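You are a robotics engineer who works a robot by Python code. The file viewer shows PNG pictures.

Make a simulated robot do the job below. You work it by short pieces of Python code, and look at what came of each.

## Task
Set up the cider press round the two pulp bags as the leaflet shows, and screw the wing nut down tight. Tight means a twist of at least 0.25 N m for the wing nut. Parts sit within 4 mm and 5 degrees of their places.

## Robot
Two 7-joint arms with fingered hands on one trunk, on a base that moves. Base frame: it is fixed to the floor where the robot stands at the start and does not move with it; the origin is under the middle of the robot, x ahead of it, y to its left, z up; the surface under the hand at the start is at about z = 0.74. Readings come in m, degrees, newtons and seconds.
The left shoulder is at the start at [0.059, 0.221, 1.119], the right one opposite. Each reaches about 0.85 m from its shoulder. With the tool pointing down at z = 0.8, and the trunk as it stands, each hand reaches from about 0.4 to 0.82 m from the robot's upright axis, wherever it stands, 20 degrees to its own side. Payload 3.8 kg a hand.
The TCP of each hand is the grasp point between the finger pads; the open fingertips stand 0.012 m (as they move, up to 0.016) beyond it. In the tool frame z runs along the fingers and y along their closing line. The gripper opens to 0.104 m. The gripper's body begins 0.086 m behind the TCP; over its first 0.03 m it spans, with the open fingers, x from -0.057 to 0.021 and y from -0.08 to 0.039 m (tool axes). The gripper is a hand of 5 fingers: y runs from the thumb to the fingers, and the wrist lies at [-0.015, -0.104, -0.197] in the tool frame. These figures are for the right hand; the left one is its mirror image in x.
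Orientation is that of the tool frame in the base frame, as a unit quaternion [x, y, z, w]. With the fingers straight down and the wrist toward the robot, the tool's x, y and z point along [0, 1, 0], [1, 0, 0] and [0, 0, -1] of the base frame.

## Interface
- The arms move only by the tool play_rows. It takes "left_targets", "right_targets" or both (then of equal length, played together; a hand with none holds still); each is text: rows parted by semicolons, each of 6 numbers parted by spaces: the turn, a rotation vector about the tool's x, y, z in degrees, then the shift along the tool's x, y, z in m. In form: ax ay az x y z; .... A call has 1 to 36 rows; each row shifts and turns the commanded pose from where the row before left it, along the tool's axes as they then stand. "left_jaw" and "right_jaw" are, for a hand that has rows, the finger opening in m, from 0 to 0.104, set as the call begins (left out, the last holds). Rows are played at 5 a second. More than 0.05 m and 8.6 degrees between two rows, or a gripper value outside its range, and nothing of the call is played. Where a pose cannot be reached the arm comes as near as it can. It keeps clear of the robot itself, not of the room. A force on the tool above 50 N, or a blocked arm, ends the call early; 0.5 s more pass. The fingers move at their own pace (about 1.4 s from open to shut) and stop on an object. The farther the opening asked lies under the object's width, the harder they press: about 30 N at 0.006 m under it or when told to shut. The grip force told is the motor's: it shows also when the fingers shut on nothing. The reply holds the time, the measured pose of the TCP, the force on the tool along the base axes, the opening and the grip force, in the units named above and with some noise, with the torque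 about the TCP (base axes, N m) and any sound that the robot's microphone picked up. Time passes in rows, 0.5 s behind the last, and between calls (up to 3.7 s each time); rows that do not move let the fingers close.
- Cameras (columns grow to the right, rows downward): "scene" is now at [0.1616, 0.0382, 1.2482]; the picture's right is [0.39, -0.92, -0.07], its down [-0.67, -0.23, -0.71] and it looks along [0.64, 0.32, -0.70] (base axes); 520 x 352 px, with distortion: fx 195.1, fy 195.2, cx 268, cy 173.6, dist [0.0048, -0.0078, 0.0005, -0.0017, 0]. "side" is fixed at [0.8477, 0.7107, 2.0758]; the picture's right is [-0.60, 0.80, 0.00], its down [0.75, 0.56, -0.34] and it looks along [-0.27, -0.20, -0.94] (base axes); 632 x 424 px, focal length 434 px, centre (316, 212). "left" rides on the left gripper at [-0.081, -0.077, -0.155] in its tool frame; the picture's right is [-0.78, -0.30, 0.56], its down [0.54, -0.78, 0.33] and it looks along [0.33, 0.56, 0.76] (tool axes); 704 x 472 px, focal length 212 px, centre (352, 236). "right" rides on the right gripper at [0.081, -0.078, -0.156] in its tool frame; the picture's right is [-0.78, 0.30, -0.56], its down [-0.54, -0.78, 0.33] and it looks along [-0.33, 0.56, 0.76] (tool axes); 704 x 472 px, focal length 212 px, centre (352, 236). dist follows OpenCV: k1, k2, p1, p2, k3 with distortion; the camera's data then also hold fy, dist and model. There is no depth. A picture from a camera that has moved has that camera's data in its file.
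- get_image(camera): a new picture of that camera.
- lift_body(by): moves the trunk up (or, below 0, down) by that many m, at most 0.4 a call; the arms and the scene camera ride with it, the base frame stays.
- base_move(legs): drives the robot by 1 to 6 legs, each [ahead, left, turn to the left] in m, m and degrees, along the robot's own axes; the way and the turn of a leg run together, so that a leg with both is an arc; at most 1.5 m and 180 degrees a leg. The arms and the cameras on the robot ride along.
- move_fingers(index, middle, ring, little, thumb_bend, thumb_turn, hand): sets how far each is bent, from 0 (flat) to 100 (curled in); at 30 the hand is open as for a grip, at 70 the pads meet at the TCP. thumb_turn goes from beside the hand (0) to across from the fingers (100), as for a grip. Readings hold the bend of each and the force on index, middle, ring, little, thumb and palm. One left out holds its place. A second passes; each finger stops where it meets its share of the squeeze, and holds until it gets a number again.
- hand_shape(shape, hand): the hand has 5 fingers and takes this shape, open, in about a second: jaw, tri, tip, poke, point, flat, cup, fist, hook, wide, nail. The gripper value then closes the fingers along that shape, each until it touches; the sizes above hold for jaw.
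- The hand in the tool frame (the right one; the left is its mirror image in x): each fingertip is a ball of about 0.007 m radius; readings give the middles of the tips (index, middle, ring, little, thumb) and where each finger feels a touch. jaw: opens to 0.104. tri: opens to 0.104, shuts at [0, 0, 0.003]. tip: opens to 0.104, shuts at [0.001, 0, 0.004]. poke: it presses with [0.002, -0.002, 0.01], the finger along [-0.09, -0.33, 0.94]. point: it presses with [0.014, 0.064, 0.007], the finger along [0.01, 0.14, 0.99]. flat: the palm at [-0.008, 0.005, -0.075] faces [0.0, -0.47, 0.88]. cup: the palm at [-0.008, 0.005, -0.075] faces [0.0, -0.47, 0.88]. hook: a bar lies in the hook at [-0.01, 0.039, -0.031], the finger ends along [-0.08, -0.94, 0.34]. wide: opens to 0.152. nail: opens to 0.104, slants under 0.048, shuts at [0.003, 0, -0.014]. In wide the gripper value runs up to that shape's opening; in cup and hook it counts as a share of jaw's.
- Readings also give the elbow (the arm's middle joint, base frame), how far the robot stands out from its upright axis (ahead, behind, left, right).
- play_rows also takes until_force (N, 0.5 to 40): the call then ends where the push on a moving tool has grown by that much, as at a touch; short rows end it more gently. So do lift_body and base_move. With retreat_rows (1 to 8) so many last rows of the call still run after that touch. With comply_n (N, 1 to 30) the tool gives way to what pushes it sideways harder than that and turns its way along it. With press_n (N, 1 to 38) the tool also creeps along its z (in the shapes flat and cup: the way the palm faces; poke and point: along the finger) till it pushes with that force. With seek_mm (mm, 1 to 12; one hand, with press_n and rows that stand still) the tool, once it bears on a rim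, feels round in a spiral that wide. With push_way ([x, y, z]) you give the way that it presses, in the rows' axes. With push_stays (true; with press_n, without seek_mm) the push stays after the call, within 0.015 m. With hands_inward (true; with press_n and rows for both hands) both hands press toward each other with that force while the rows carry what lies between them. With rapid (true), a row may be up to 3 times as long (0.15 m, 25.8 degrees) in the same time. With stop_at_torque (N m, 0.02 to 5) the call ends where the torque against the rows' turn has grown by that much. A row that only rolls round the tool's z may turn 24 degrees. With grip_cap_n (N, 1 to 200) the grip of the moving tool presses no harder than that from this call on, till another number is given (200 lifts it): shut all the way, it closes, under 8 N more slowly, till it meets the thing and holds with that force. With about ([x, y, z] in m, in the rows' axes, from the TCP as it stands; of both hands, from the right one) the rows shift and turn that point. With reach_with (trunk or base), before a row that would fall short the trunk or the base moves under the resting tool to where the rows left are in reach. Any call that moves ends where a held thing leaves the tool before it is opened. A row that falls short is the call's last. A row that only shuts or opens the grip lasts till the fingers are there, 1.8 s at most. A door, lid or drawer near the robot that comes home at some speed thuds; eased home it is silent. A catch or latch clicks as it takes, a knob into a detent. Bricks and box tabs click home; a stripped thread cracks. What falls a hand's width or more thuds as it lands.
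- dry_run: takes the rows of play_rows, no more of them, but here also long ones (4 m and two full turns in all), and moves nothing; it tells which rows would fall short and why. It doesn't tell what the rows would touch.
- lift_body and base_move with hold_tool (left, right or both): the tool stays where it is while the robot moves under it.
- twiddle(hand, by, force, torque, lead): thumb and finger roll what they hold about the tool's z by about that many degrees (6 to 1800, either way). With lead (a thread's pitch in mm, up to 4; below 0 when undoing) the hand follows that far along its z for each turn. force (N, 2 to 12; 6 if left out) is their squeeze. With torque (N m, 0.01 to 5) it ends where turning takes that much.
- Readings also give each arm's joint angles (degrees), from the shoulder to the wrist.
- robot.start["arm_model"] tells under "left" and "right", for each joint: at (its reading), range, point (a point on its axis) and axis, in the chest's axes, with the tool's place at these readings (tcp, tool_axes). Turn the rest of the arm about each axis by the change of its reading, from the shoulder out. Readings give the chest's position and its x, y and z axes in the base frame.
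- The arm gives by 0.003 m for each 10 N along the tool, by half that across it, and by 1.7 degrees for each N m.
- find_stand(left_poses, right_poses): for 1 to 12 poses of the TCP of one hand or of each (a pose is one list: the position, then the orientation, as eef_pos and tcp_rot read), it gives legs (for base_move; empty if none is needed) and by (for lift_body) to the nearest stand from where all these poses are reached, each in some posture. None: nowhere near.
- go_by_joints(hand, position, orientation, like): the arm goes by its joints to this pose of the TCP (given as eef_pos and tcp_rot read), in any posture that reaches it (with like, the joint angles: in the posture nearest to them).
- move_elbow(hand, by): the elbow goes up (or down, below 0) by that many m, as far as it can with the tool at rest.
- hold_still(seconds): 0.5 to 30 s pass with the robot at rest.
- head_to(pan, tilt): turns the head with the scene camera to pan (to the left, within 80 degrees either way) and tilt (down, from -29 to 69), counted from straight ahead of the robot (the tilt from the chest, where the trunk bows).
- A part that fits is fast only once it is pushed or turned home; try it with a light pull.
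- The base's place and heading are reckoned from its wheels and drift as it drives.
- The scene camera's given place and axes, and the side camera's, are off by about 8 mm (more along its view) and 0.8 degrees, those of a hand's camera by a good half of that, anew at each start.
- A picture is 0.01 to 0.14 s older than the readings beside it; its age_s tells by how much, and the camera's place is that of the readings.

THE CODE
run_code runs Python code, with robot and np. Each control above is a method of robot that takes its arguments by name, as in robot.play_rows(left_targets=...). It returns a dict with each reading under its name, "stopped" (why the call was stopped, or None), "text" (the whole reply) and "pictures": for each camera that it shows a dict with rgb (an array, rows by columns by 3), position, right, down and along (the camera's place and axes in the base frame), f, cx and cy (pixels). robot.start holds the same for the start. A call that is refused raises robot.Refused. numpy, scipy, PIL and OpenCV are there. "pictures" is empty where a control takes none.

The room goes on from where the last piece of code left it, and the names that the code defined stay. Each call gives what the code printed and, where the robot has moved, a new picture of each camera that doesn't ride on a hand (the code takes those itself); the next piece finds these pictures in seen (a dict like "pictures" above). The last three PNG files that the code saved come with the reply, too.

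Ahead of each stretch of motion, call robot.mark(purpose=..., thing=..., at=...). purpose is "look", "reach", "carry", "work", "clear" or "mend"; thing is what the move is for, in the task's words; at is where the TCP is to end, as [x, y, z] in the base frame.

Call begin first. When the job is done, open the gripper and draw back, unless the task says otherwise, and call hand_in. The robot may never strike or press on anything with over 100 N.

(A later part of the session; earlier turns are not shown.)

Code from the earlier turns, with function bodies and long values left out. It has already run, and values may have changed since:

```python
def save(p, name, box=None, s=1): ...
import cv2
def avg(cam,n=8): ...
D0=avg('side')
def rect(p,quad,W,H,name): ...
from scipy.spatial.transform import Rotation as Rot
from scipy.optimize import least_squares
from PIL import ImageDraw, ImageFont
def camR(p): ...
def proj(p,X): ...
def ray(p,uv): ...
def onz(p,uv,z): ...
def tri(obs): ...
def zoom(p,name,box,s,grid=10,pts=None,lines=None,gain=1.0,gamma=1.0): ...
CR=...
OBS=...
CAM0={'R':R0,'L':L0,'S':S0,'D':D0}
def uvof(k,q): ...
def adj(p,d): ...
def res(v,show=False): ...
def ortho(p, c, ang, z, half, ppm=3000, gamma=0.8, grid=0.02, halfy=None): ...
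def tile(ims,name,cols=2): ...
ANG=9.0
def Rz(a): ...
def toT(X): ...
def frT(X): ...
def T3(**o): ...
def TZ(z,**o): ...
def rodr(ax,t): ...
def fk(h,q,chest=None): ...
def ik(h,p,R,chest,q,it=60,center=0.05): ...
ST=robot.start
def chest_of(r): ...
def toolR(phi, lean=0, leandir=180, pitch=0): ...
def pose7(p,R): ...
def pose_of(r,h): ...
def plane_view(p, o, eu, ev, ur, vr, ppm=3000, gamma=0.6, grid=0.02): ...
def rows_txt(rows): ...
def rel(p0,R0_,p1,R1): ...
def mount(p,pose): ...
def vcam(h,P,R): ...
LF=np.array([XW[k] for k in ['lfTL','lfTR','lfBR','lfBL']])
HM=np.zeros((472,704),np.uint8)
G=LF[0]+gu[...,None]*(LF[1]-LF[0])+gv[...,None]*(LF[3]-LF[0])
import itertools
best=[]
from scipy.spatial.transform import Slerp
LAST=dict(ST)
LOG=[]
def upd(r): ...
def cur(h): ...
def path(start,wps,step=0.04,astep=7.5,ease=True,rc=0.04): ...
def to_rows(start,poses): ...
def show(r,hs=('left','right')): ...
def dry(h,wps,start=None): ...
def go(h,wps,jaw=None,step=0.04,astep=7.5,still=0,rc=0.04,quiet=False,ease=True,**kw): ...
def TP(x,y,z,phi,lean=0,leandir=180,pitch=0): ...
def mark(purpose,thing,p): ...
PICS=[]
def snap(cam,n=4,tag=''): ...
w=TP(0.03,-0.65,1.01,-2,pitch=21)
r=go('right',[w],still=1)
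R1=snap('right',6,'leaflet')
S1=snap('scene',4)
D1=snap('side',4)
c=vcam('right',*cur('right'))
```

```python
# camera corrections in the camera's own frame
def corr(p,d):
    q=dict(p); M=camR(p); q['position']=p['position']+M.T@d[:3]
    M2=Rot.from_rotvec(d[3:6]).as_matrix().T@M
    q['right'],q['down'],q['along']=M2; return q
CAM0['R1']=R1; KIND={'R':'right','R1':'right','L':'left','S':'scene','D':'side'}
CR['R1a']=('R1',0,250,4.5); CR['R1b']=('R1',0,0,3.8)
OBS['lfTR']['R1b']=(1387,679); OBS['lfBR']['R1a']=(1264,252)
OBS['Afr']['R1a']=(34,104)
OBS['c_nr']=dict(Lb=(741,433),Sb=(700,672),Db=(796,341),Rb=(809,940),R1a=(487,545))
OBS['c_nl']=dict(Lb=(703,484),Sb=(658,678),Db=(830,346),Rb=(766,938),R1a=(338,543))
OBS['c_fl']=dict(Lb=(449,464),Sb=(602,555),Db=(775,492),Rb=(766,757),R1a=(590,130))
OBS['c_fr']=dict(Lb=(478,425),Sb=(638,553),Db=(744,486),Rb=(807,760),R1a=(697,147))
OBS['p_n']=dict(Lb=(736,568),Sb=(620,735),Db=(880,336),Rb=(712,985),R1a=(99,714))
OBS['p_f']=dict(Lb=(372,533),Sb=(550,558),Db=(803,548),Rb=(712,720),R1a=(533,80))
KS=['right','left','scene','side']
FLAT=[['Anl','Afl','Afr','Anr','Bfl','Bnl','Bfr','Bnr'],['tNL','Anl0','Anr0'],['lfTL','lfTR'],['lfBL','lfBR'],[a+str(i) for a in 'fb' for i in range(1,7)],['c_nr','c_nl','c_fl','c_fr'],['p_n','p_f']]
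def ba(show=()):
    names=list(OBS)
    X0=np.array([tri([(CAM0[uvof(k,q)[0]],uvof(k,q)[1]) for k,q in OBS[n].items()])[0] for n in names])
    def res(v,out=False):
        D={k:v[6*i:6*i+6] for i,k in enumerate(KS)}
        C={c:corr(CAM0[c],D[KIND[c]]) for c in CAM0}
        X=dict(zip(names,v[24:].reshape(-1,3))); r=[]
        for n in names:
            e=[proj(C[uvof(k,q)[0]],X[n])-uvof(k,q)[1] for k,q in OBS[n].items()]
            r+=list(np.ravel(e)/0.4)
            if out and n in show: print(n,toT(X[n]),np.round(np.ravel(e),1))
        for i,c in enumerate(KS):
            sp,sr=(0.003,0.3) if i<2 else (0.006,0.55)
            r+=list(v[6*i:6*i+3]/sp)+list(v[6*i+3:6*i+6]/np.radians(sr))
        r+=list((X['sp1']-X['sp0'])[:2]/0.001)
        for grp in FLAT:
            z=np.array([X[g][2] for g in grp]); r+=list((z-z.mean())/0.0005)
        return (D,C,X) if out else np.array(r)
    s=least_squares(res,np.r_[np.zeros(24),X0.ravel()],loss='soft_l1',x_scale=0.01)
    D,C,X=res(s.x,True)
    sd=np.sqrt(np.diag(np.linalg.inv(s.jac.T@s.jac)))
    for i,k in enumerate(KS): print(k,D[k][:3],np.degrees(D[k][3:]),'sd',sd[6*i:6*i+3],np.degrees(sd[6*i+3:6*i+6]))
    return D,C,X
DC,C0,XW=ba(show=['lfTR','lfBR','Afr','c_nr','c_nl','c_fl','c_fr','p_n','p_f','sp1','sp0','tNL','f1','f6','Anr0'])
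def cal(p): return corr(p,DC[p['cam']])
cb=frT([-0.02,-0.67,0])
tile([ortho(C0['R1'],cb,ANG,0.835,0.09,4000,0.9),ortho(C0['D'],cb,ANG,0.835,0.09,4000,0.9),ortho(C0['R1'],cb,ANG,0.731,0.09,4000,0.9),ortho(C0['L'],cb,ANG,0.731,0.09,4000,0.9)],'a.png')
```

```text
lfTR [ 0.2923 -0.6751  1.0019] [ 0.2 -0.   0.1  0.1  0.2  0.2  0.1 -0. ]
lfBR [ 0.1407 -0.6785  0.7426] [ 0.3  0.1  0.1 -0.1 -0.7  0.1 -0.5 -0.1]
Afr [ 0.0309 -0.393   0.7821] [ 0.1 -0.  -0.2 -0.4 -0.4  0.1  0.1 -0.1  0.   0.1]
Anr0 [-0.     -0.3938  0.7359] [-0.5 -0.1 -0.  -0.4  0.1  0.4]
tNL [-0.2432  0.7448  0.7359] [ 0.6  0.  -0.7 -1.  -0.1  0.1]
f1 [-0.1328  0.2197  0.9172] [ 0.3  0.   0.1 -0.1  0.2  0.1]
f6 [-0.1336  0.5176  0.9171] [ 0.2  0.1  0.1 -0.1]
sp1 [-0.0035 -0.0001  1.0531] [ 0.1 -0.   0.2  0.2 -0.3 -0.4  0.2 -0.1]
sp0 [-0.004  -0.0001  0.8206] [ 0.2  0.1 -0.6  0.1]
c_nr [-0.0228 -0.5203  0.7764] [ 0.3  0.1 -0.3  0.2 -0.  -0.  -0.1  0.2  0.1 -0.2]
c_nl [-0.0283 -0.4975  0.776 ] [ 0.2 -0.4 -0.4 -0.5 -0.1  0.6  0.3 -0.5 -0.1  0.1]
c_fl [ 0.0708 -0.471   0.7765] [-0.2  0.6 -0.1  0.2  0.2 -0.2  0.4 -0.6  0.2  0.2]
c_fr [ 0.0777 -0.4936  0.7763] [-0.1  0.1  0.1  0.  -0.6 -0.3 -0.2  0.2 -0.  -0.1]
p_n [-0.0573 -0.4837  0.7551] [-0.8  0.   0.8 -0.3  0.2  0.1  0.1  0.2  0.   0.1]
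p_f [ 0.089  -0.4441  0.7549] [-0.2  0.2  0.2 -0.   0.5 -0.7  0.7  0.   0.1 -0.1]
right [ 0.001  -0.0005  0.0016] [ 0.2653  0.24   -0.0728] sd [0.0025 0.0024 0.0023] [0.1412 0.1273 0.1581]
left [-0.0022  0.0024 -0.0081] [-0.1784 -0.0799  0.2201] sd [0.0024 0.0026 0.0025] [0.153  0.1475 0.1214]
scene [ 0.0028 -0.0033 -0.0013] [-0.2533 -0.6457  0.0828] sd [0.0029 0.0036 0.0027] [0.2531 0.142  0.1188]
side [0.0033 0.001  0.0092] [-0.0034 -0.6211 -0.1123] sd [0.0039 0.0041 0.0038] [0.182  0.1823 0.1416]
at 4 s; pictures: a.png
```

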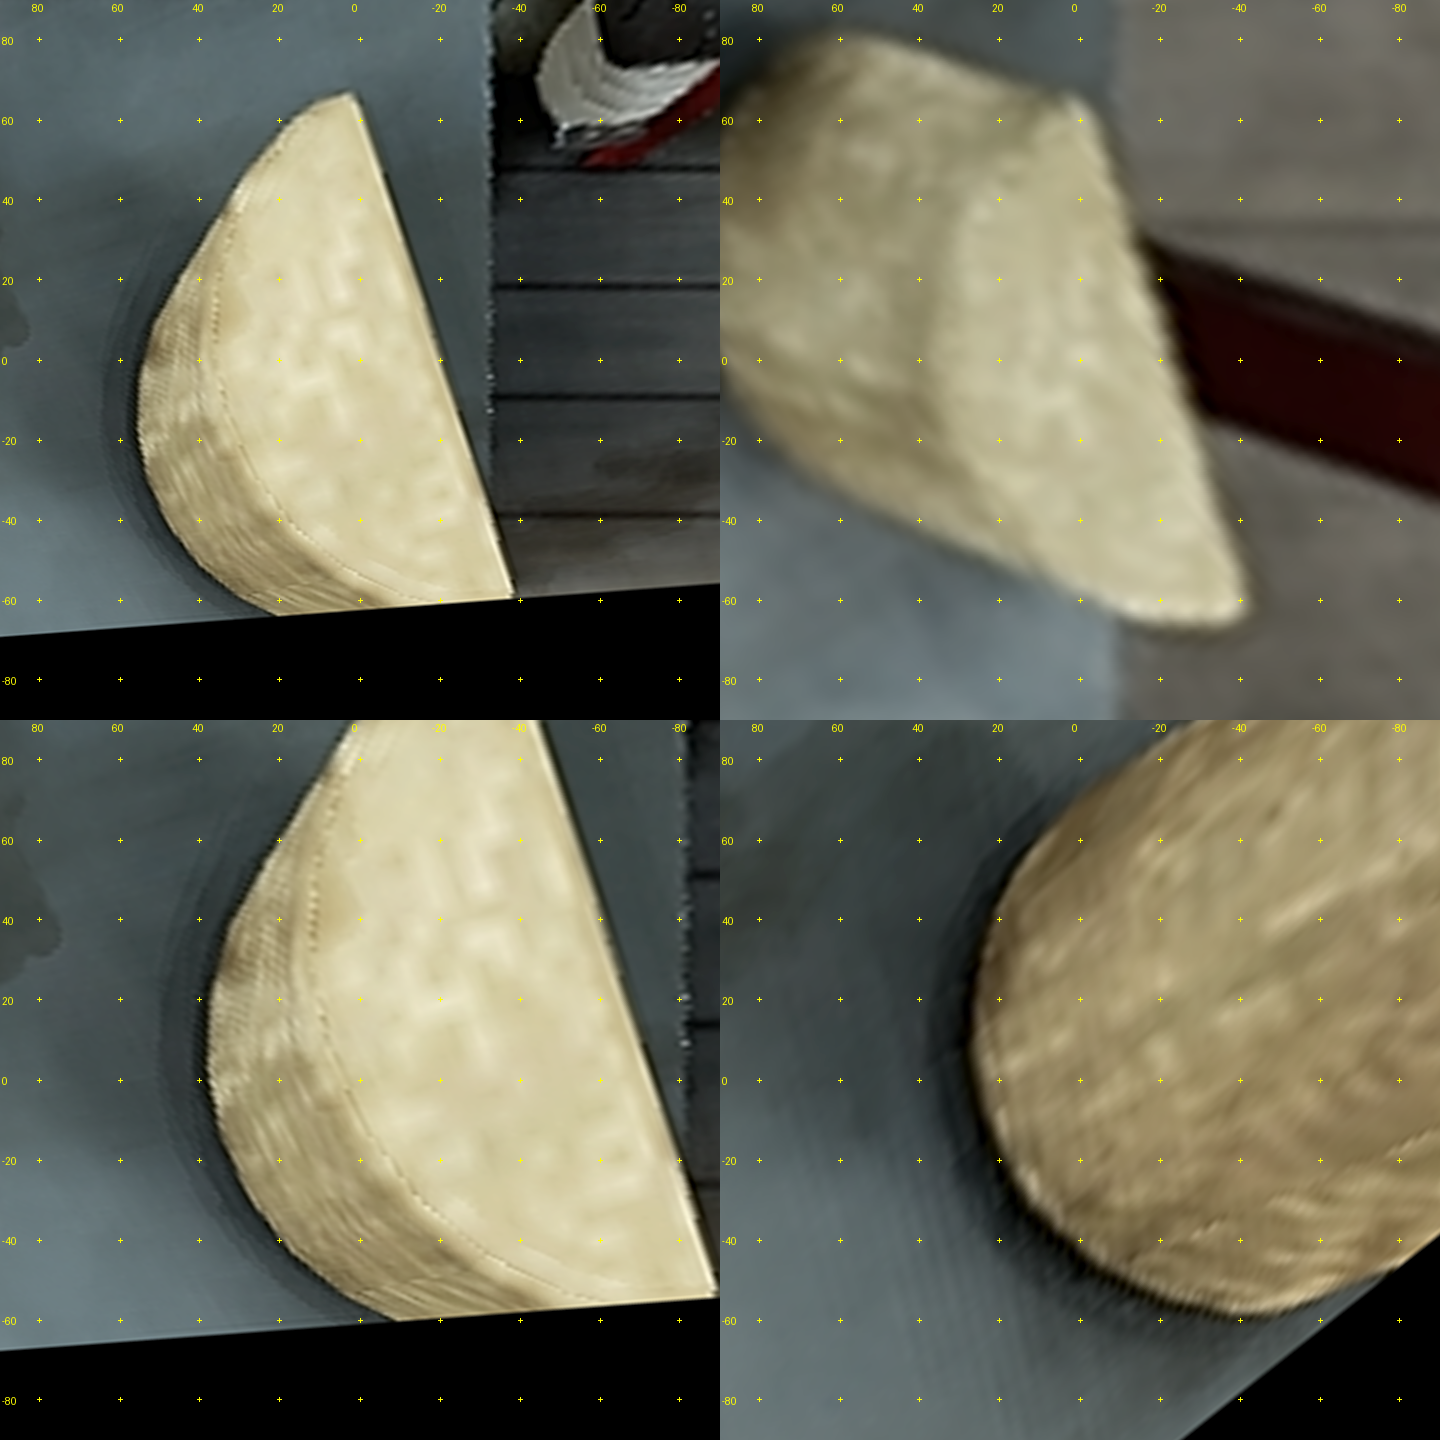

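```python
from scipy.ndimage import map_coordinates, gaussian_filter, gaussian_filter1d
from scipy.spatial import ConvexHull
def prep(p):
    if '_f' not in p:
        a=p['rgb'].astype(np.float32)
        p['_f']=np.stack([gaussian_filter(a[...,k],0.6) for k in range(3)],-1)
    return p['_f']
def profile(p,uv,n,ts):
    im=prep(p); q=uv[:,None,:]+ts[None,:,None]*n[:,None,:]-0.5
    return np.stack([map_coordinates(im[...,k],[q[...,1],q[...,0]],order=1,mode='nearest') for k in range(3)],-1)
def find_edges(p,uv,n,rng,minstr=6,wvec=None):
    ts=np.arange(-rng-1,rng+1.01,0.25); t=np.stack([-n[:,1],n[:,0]],1)
    pr=(profile(p,uv,n,ts)+profile(p,uv+0.8*t,n,ts)+profile(p,uv-0.8*t,n,ts))/3
    g=gaussian_filter1d(pr,2,axis=1,order=1)*4
    g=np.linalg.norm(g,axis=-1) if wvec is None else np.maximum(g@np.array(wvec,float),0)
    sc=g*np.exp(-0.5*(ts/(rng*0.9))**2); sc[:,:3]=0; sc[:,-3:]=0
    loc=(g>=np.roll(g,1,1))&(g>=np.roll(g,-1,1)); sc=sc*loc
    k=sc.argmax(1); i=np.arange(len(k)); k=np.clip(k,1,len(ts)-2)
    a,b,c=g[i,k-1],g[i,k],g[i,k+1]; off=np.clip(0.5*(a-c)/(a-2*b+c-1e-9),-1,1)
    return ts[k]+off*0.25,(sc[i,k]>0)&(b>minstr),b
def inimg(p,uv,m=2):
    H,W=p['rgb'].shape[:2]; ok=(uv[:,0]>m)&(uv[:,0]<W-m)&(uv[:,1]>m)&(uv[:,1]<H-m)
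    if p.get('mask') is not None:
        qi=np.clip(uv,0,[W-1,H-1]).astype(int); ok&=p['mask'][qi[:,1],qi[:,0]]==0
    return ok
def hull_samples(p,X,sp=2.0):
    """silhouette of convex point set: returns i,j,t (points = X[i]*(1-t)+X[j]*t)"""
    uv=proj(p,X); h=ConvexHull(uv).vertices; a=h; b=np.roll(h,-1)
    L=np.linalg.norm(uv[b]-uv[a],axis=1); S=np.r_[0,np.cumsum(L)]; s=np.arange(sp/2,S[-1],sp)
    k=np.searchsorted(S,s)-1; return a[k],b[k],(s-S[k])/L[k]
def seg_samples(p,X,segs,sp=2.0,trim=1.5):
    uv=proj(p,X); I=[];J=[];T=[]
    for a,b in segs:
        L=np.linalg.norm(uv[b]-uv[a])
        if L>3000: continue
        n=max(1,int((L-2*trim)/sp)); t=(np.arange(n)+.5)/n
        if L>2*trim+1: t=(trim+t*(L-2*trim))/L
        I+=[a]*n;J+=[b]*n;T+=list(t)
    return np.array(I,int),np.array(J,int),np.array(T)
def efit(views,model,x0,prior,rngs=(5,3,2,1.5),sampler=None,wvec=None,minstr=6,verbose=True,pm=None):
    """views: pictures; model(x,view)->points; sampler(view,X)->(i,j,t)"""
    x=np.array(x0,float); prior=np.array(prior,float); pm=np.array(x0 if pm is None else pm,float)
    sampler=sampler or hull_samples
    for rng in rngs:
        M=[]
        for p in views:
            X=model(x,p); i,j,t=sampler(p,X)
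            uv=proj(p,X[i]*(1-t[:,None])+X[j]*t[:,None]); d=proj(p,X[j])-proj(p,X[i]); d/=np.linalg.norm(d,axis=1)[:,None]+1e-12
            n=np.stack([d[:,1],-d[:,0]],1); ok=inimg(p,uv)
            off,g,b=find_edges(p,uv,n,rng,minstr,wvec); ok&=g
            M.append((p,i[ok],j[ok],t[ok,None],(uv+off[:,None]*n)[ok],n[ok]))
        def rs(x):
            out=[]
            for p,i,j,t,tg,n in M:
                X=model(x,p); out.append(((proj(p,X[i]*(1-t)+X[j]*t)-tg)*n).sum(1))
            return out
        def f(z):
            x=pm+z*prior; e=np.concatenate(rs(x))/0.35; c=max(1.0,rng/2)
            return np.r_[np.sign(e)*np.sqrt(c*c*np.log1p((e/c)**2))*0.6,z]
        s=least_squares(f,(x-pm)/prior,diff_step=None,x_scale=1.0); x=pm+s.x*prior
    if verbose:
        sd=np.sqrt(np.diag(np.linalg.inv(s.jac.T@s.jac)))*prior
        print('fit',x,'\n sd',sd,'\n res',[(len(e),round(float(np.median(np.abs(e))),2) if len(e) else None) for e in rs(x)])
    return x
def overlay(p,X,sampler=None,pad=12,size=700,gamma=0.8,extra=None):
    i,j,t=(sampler or hull_samples)(p,X); Q=X[i]*(1-t[:,None])+X[j]*t[:,None]; uv=proj(p,Q)
    H,W=p['rgb'].shape[:2]
    box=[int(max(0,uv[:,0].min()-pad)),int(max(0,uv[:,1].min()-pad)),int(min(W,uv[:,0].max()+pad)),int(min(H,uv[:,1].max()+pad))]
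    s=size/max(box[2]-box[0],box[3]-box[1]); im=zoom(p,None,box,s,20,gamma=gamma); d=ImageDraw.Draw(im)
    if extra is not None: uv=np.vstack([uv,proj(p,extra)])
    for q in (uv-box[:2])*s: d.ellipse([q[0]-1,q[1]-1,q[0]+1,q[1]+1],fill=(255,0,255))
    return im
k=np.arange(80)+.5; SPH=np.stack([np.sqrt(1-(1-k/40)**2)*np.cos(k*2.39996),np.sqrt(1-(1-k/40)**2)*np.sin(k*2.39996),1-k/40],1)
def bag_local(R,d,H,rho):
    # origin: middle of the flat face, at the bottom; x along the chord; curved side toward +y
    a=np.arcsin((d+rho)/(R-rho)); th=np.linspace(a,np.pi-a,21)
    P=np.stack([(R-rho)*np.cos(th),(R-rho)*np.sin(th)-d],1)
    V=np.vstack([np.c_[P,np.full(21,rho)],np.c_[P,np.full(21,H-rho)]])
    return (V[:,None,:]+rho*SPH[None]).reshape(-1,3)
ZT=0.736
def bagm(x,p=None): return frT(bag_local(*x[4:8])@Rz(x[2]).T+[x[0],x[1],x[3]])
C0['R']['mask']=HM; C0['R1']['mask']=HM; C0['L']['mask']=HM[:,::-1].copy()
S1c,D1c=cal(S1),cal(D1)
vs=[C0['R1'],C0['L'],S1c,D1c]
xb=efit(vs,bagm,[-0.02,-0.685,17.3,ZT,0.072,0.012,0.105,0.004],[.01,.01,5,.002,.005,.005,.005,.002])
tile([overlay(p,bagm(xb)) for p in vs],'a.png')
vs=[C0['R'],S1c,D1c]
xb2=efit(vs,bagm,np.r_[0.336,0.082,0,ZT,xb[4:]],[.01,.01,5,.002,.0005,.0005,.001,.0002])
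tile([overlay(p,bagm(xb2)) for p in vs],'b.png')
```

```text
fit [-0.0182 -0.6873 17.6353  0.7418  0.0714  0.0138  0.1025  0.006 ] 
 sd [0.0002 0.0004 0.1487 0.0005 0.0003 0.0006 0.0008 0.0008] 
 res [(157, 0.16), (87, 0.15), (82, 0.17), (65, 0.34)]
fit [0.3302 0.0814 0.0714 0.7402 0.0713 0.0139 0.1035 0.006 ] 
 sd [0.0004 0.0002 0.2942 0.0006 0.0003 0.0004 0.0007 0.0002] 
 res [(91, 0.15), (41, 0.35), (65, 0.16)]
at 4 s; pictures: a.png, b.png
```

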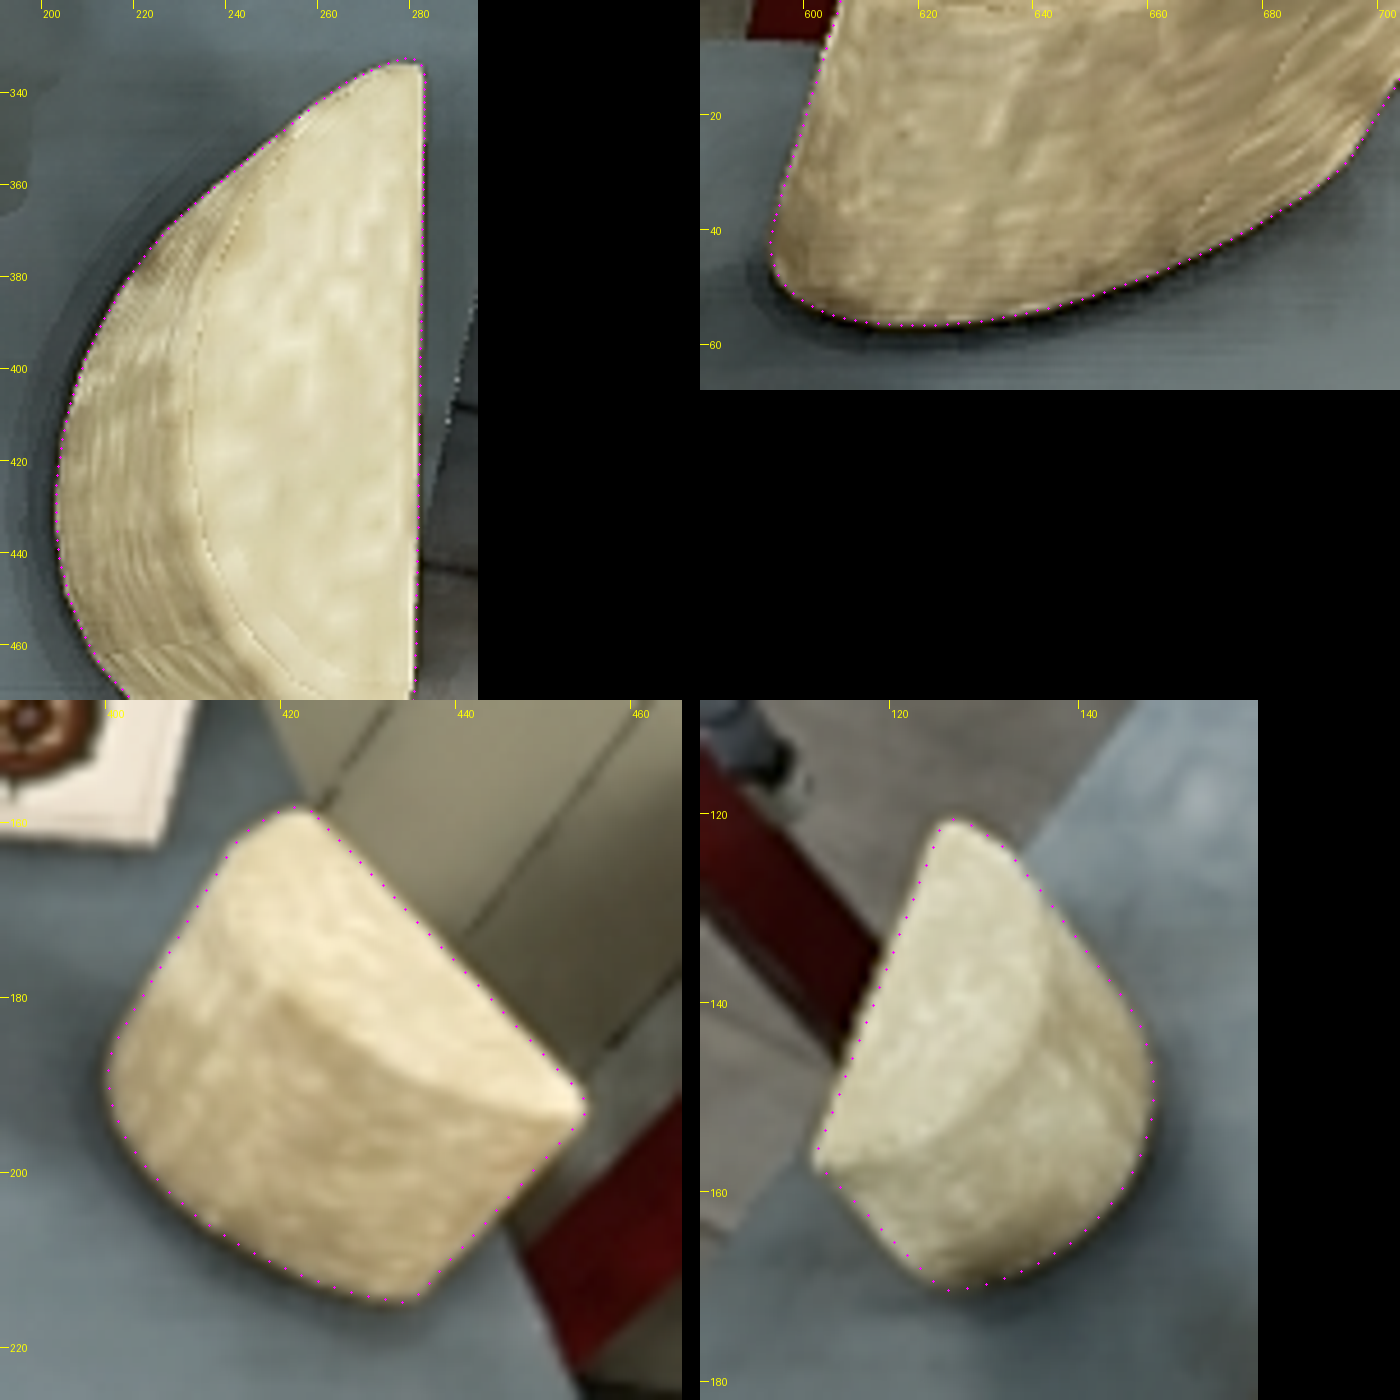

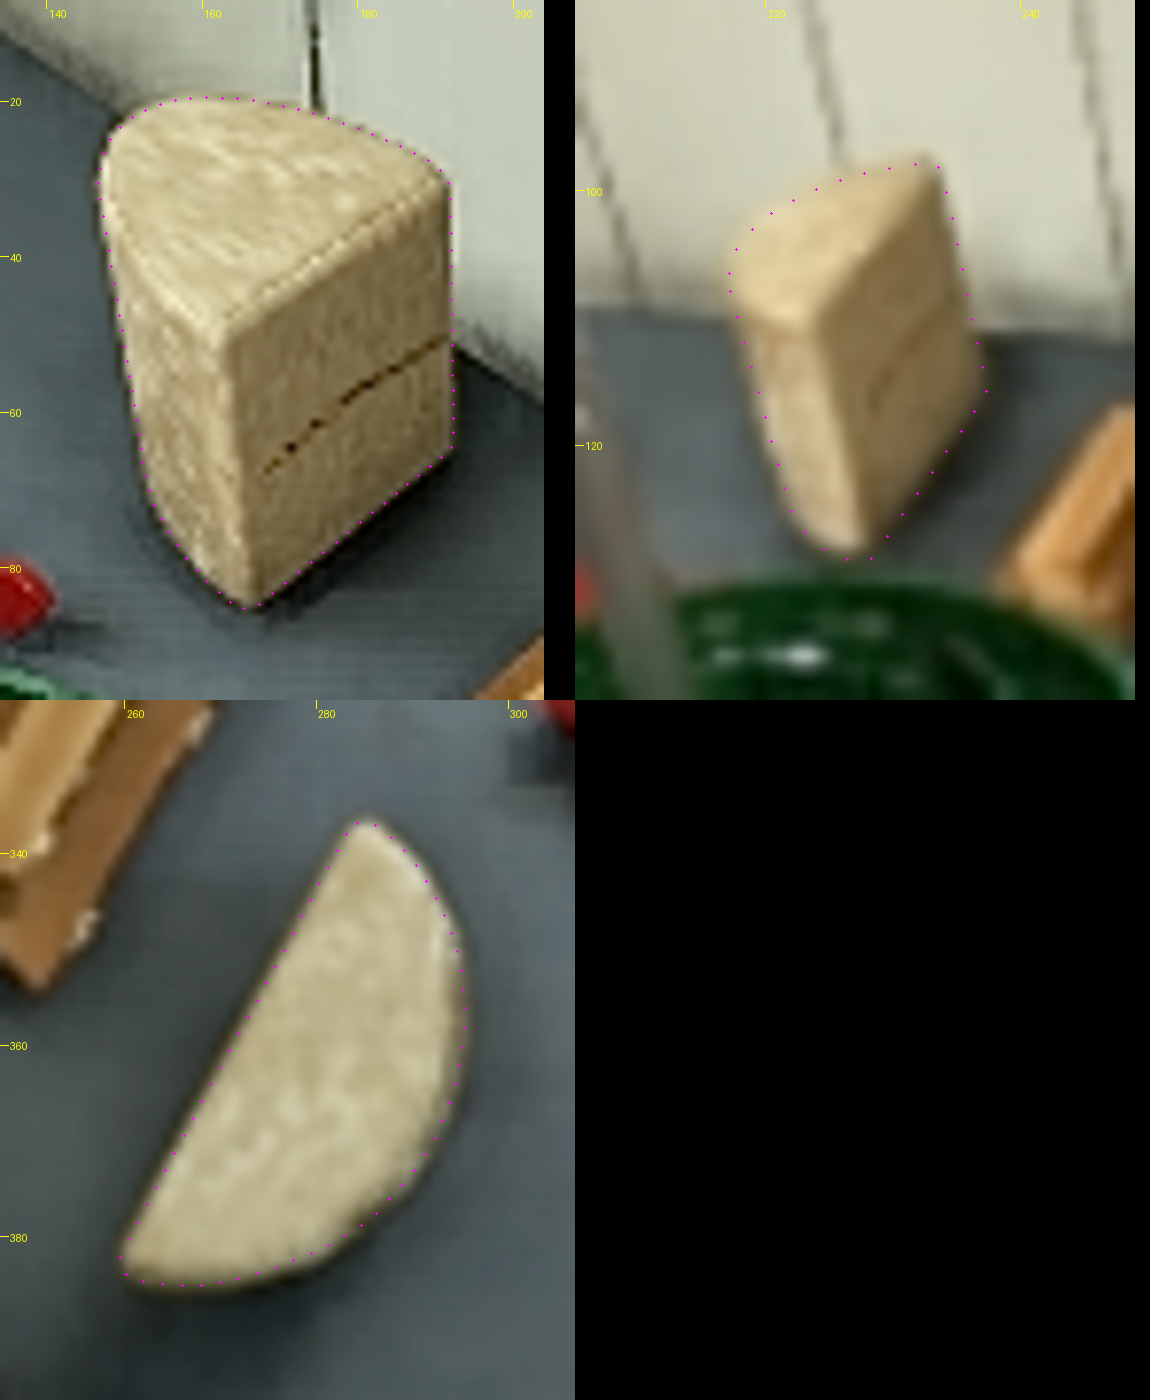

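```python
def loc2T(x,v): return np.array([x[0],x[1],0])+Rz(x[2])@np.array(v,float)
g=loc2T(xb,[-0.028,0.026,0.824]); print(g)
gr=TP(*g,xb[2]-90,12,xb[2]+180); pre=(gr[0]+[0,0,0.06],gr[1])
mark('reach','right pulp bag',gr[0])
r=go('right',[(gr[0]+[0.01,0,0.11],toolR(-50+ANG,10,xb[2]+180+ANG,5)),pre],jaw=0.082,still=1)
print(r['right_fingertips'])
R2=snap('right',4,'pre bag1'); R2['mask']=HM; S2=snap('scene',4); D2=snap('side',4)
tile([overlay(cal(p),bagm(xb),pad=40) for p in (R2,S2,D2)],'a.png'); save(R2,'b.png',None,2)
```

```text
[-0.0528 -0.6711  0.824 ]
right T [-0.0528 -0.6703  0.8834] phi -72.4 z [ 0.203  0.063 -0.977] F [-0.  -0.3 -0.5] M [ 0.    0.   -0.01] w 0.0825 g 0.1
   q [96.1, 35.2, -92.7, 84.0, -130.9, 90.1, -62.0] ff [0.0, 0.0, 0.0, 0.1, 0.0, 0.0] bend [38.0, 38.0, 39.0, 39.0, 38.0, 99.0] elbow [-0.408 -0.774  1.101]
t 6.3 | right joints allow a turn about the tool's z of: [70.0, -90.0]
[[0.0057, 0.0478, 0.0042], [-0.0106, 0.0474, 0.0039], [-0.027, 0.0483, 0.0002], [-0.0432, 0.049, -0.0155], [0.0005, -0.0479, 0.0032]]
at 6 s; pictures: scene, side, a.png, b.png
```

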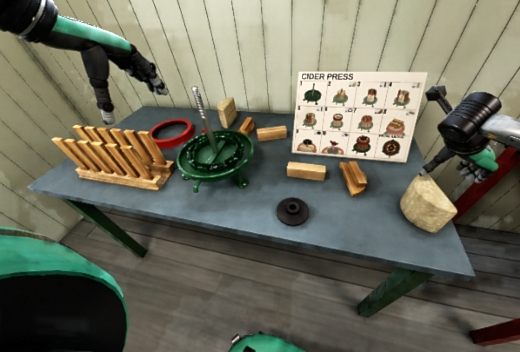

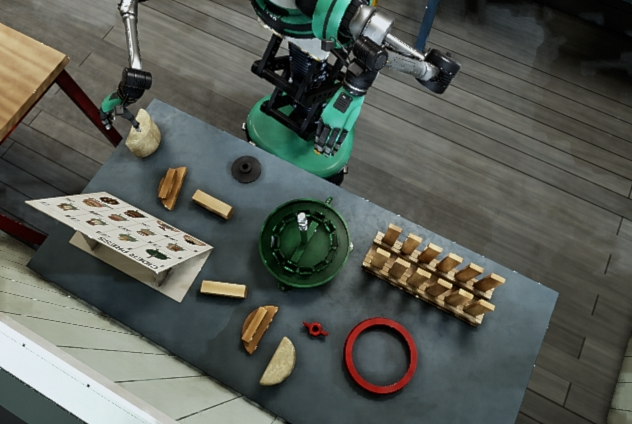

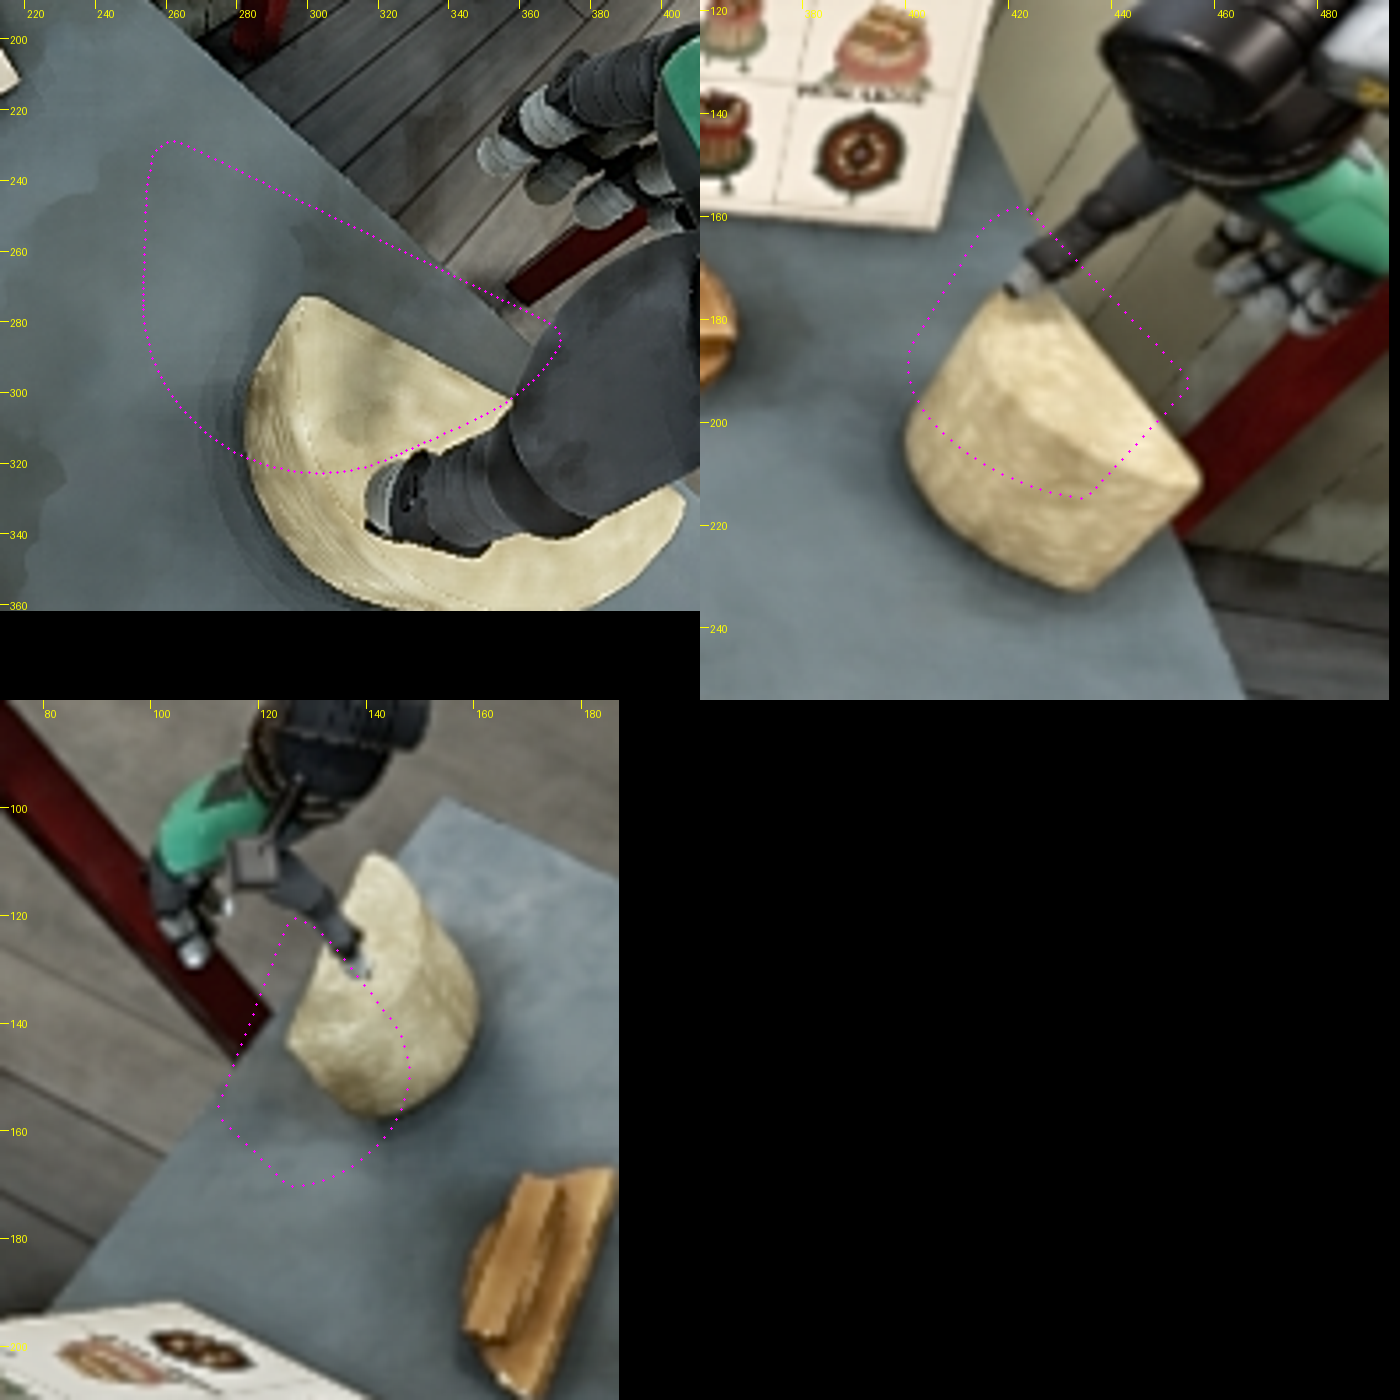

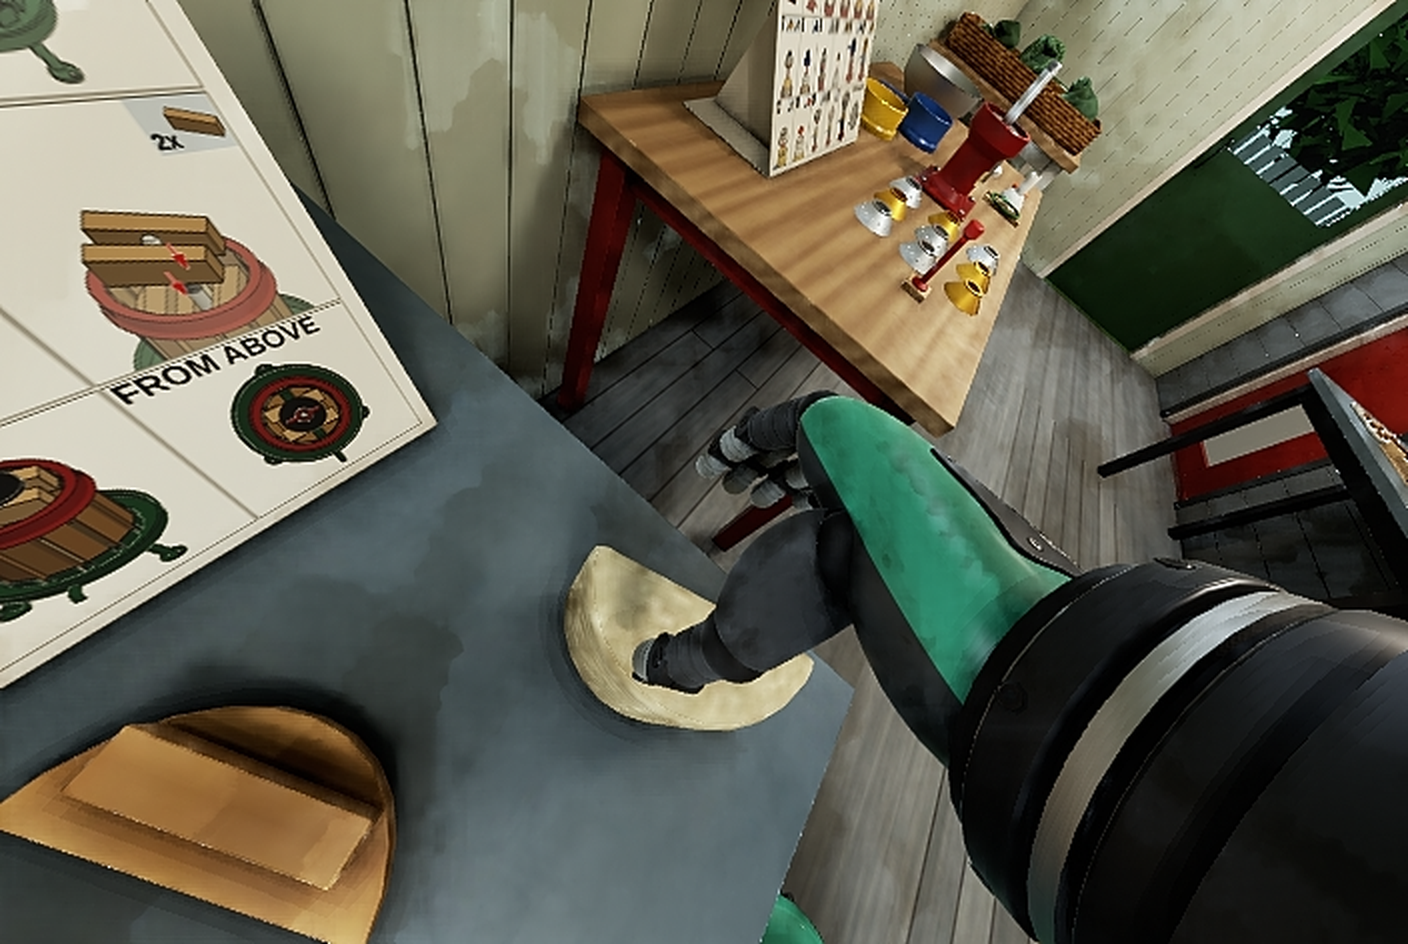

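```python
print(LOG[-1]['text'][-300:])
vs=[cal(p) for p in (R2,S2,D2)]
for v in vs: v['mask']=None
m=HM.copy(); cv2.fillPoly(m,[np.int32([(312,320),(360,295),(400,255),(420,310),(350,350),(312,345)])],1); vs[0]['mask']=m
print(toT(onz(vs[0],(300,273),0.843)),toT(onz(vs[0],(407,330),0.843)),toT(onz(vs[2],(141,108),0.843)),toT(onz(vs[2],(125,143),0.843)))
a=toT(onz(vs[2],(141,108),0.843)); b=toT(onz(vs[2],(125,143),0.843))
x0=np.r_[((a+b)/2)[:2]+[0,-0.003],np.degrees(np.arctan2(*(b-a)[1::-1])),xb[3:]]
xb1=efit(vs,bagm,x0,[.01,.01,5,.002,.0003,.0003,.0005,.0002])
tile([overlay(p,bagm(xb1),pad=20) for p in vs],'a.png')
for v in vs: efit([v],bagm,xb1,[.01,.01,5,.0001,.0001,.0001,.0001,.0001],rngs=(3,2,1.5))
# from-above panel
e1=(XW['lfTR']-XW['lfTL']); e1/=np.linalg.norm(e1); e2=(XW['lfBR']-XW['lfTR']); e2/=np.linalg.norm(e2)
plane_view(vs[0],XW['lfBR'],e1,e2,(-0.22,0),(-0.19,0),6500,1.0,None).save('b.png')
```

```text
of: [70.0, -90.0]
trunk travel left (down, up): [-0.2, 0.256]
robot x, y, heading: [0.0002, -0.005, 0.2]
stands out: [0.686, 0.316, 0.577, 0.433]
chest position: [0.0199, 0.0002, 1.1265]
chest axes: [[0.9854, 0.0, -0.1701], [0.0, 1.0, -0.0001], [0.1701, 0.0001, 0.9854]]
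head pan, tilt: [23.2, 35.6]
[-0.0165 -0.658   0.843 ] [-0.1426 -0.6906  0.843 ] [-0.1437 -0.6897  0.843 ] [-0.0139 -0.6583  0.843 ]
fit [-0.079  -0.6766 14.0131  0.7416  0.0708  0.0137  0.1025  0.0061] 
 sd [0.0001 0.0002 0.1643 0.0004 0.0002 0.0002 0.0004 0.0002] 
 res [(133, 0.18), (87, 0.23), (63, 0.33)]
fit [-0.0792 -0.6767 14.0063  0.7416  0.0708  0.0136  0.1025  0.0061] 
 sd [0.0001 0.0001 0.1923 0.0001 0.0001 0.0001 0.0001 0.0001] 
 res [(133, 0.16)]
fit [-0.0779 -0.6757 15.2184  0.7417  0.0709  0.0136  0.1025  0.0061] 
 sd [0.0004 0.0003 0.5386 0.0001 0.0001 0.0001 0.0001 0.0001] 
 res [(87, 0.21)]
fit [-0.0769 -0.6762 14.1046  0.7416  0.0709  0.0137  0.1025  0.0061] 
 sd [0.0006 0.0005 0.731  0.0001 0.0001 0.0001 0.0001 0.0001] 
 res [(63, 0.2)]
at 6 s; pictures: a.png, b.png
```

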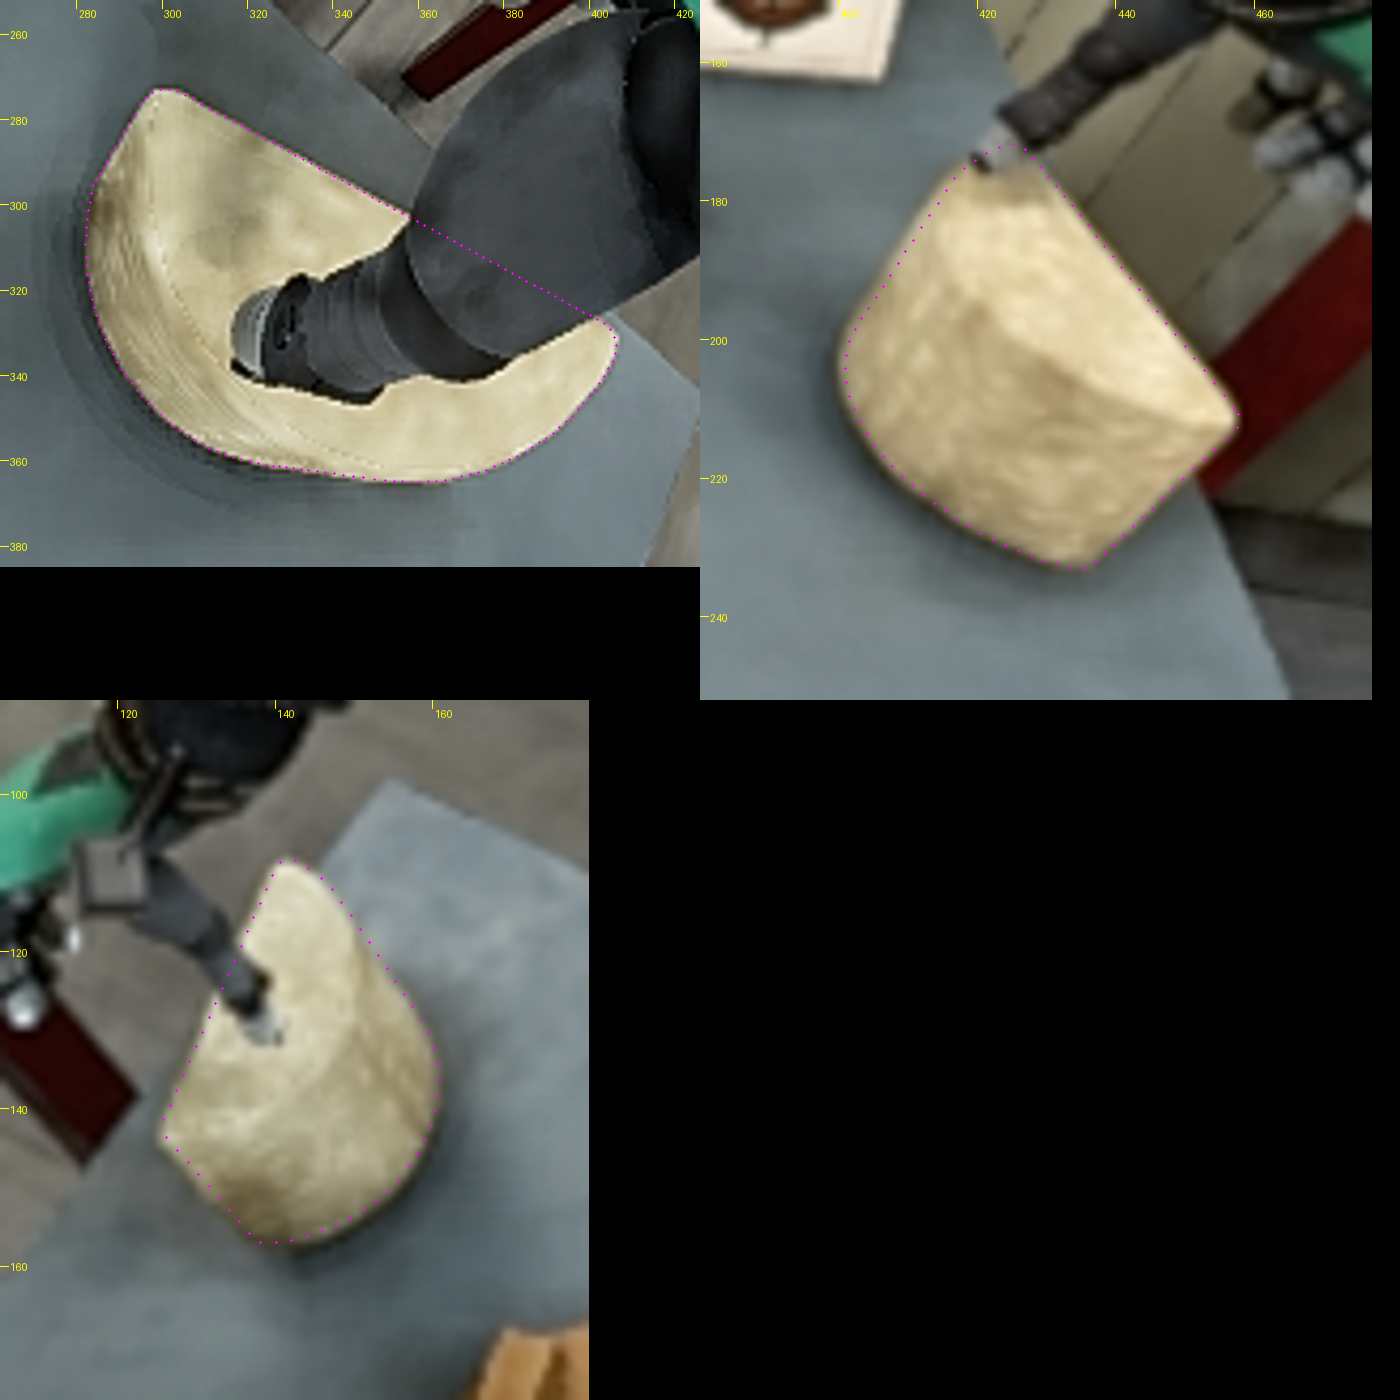

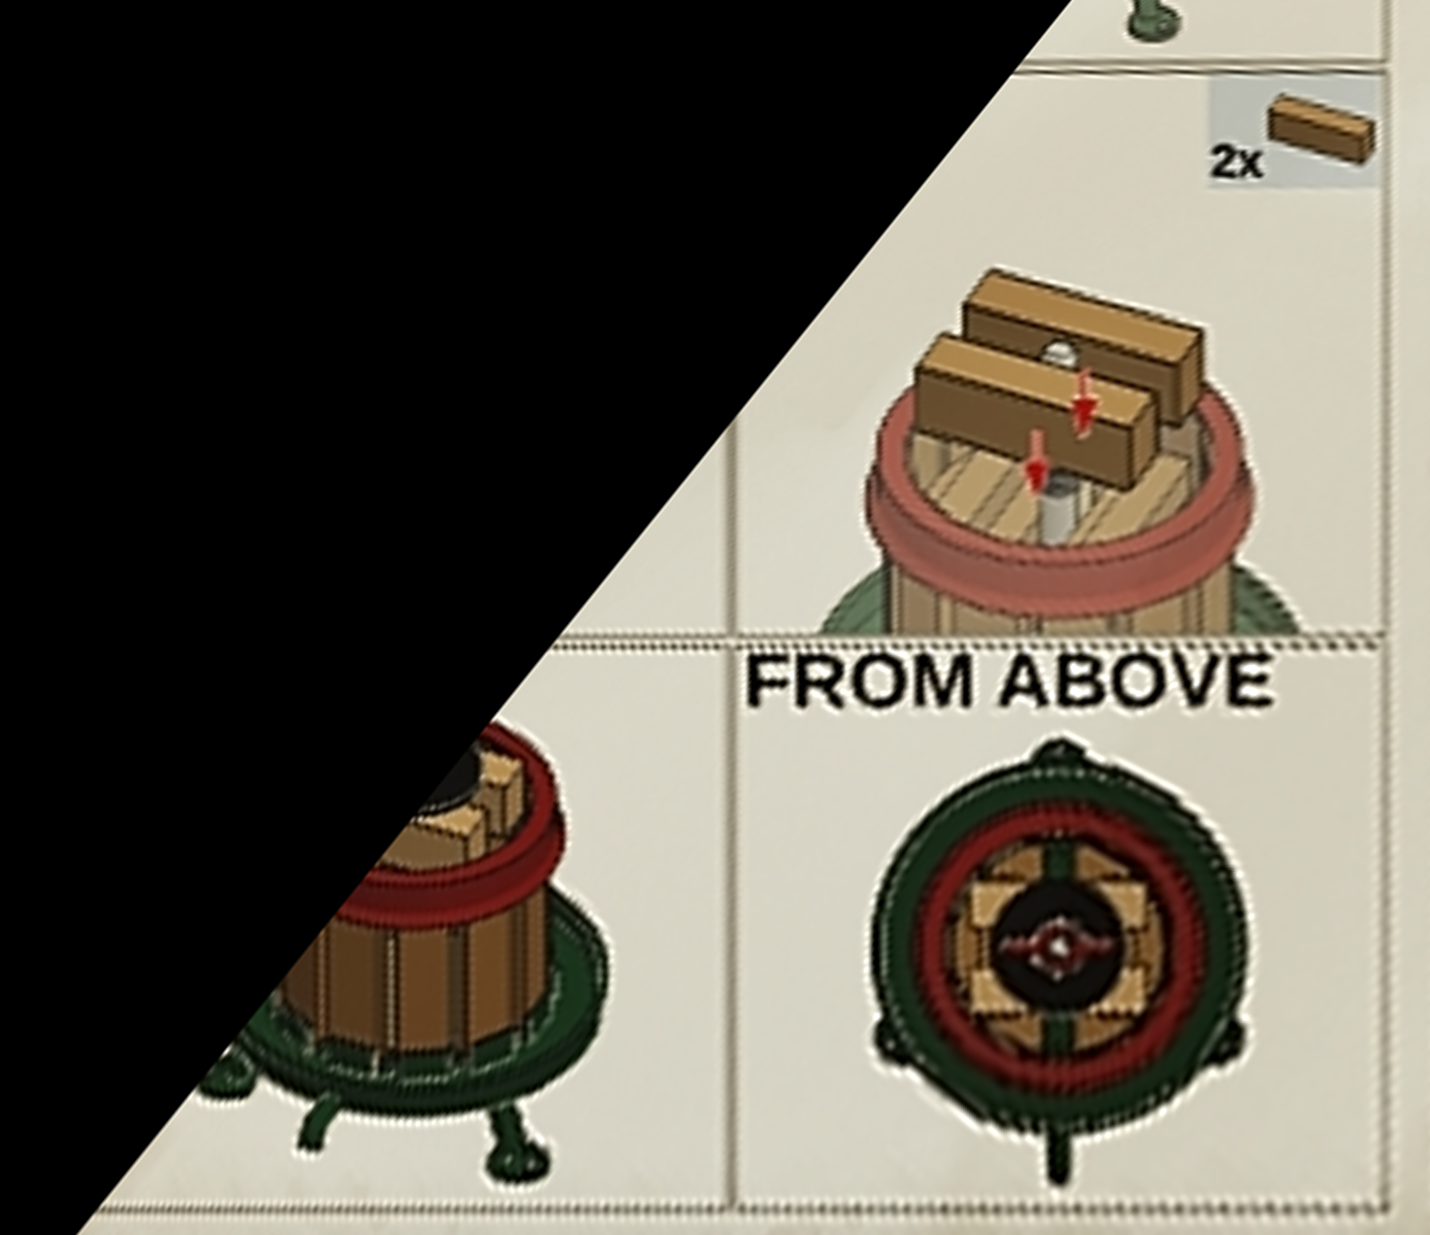

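```python
zoom(R2,'a.png',(0,190,240,472),5,20,gamma=0.8)
tile([zoom(R2,None,(400,320,450,370),10,10,gamma=0.8),zoom(D0,None,(130,75,180,125),10,10,gamma=0.8)],'b.png')
```

```text
at 6 s; pictures: a.png, b.png
```

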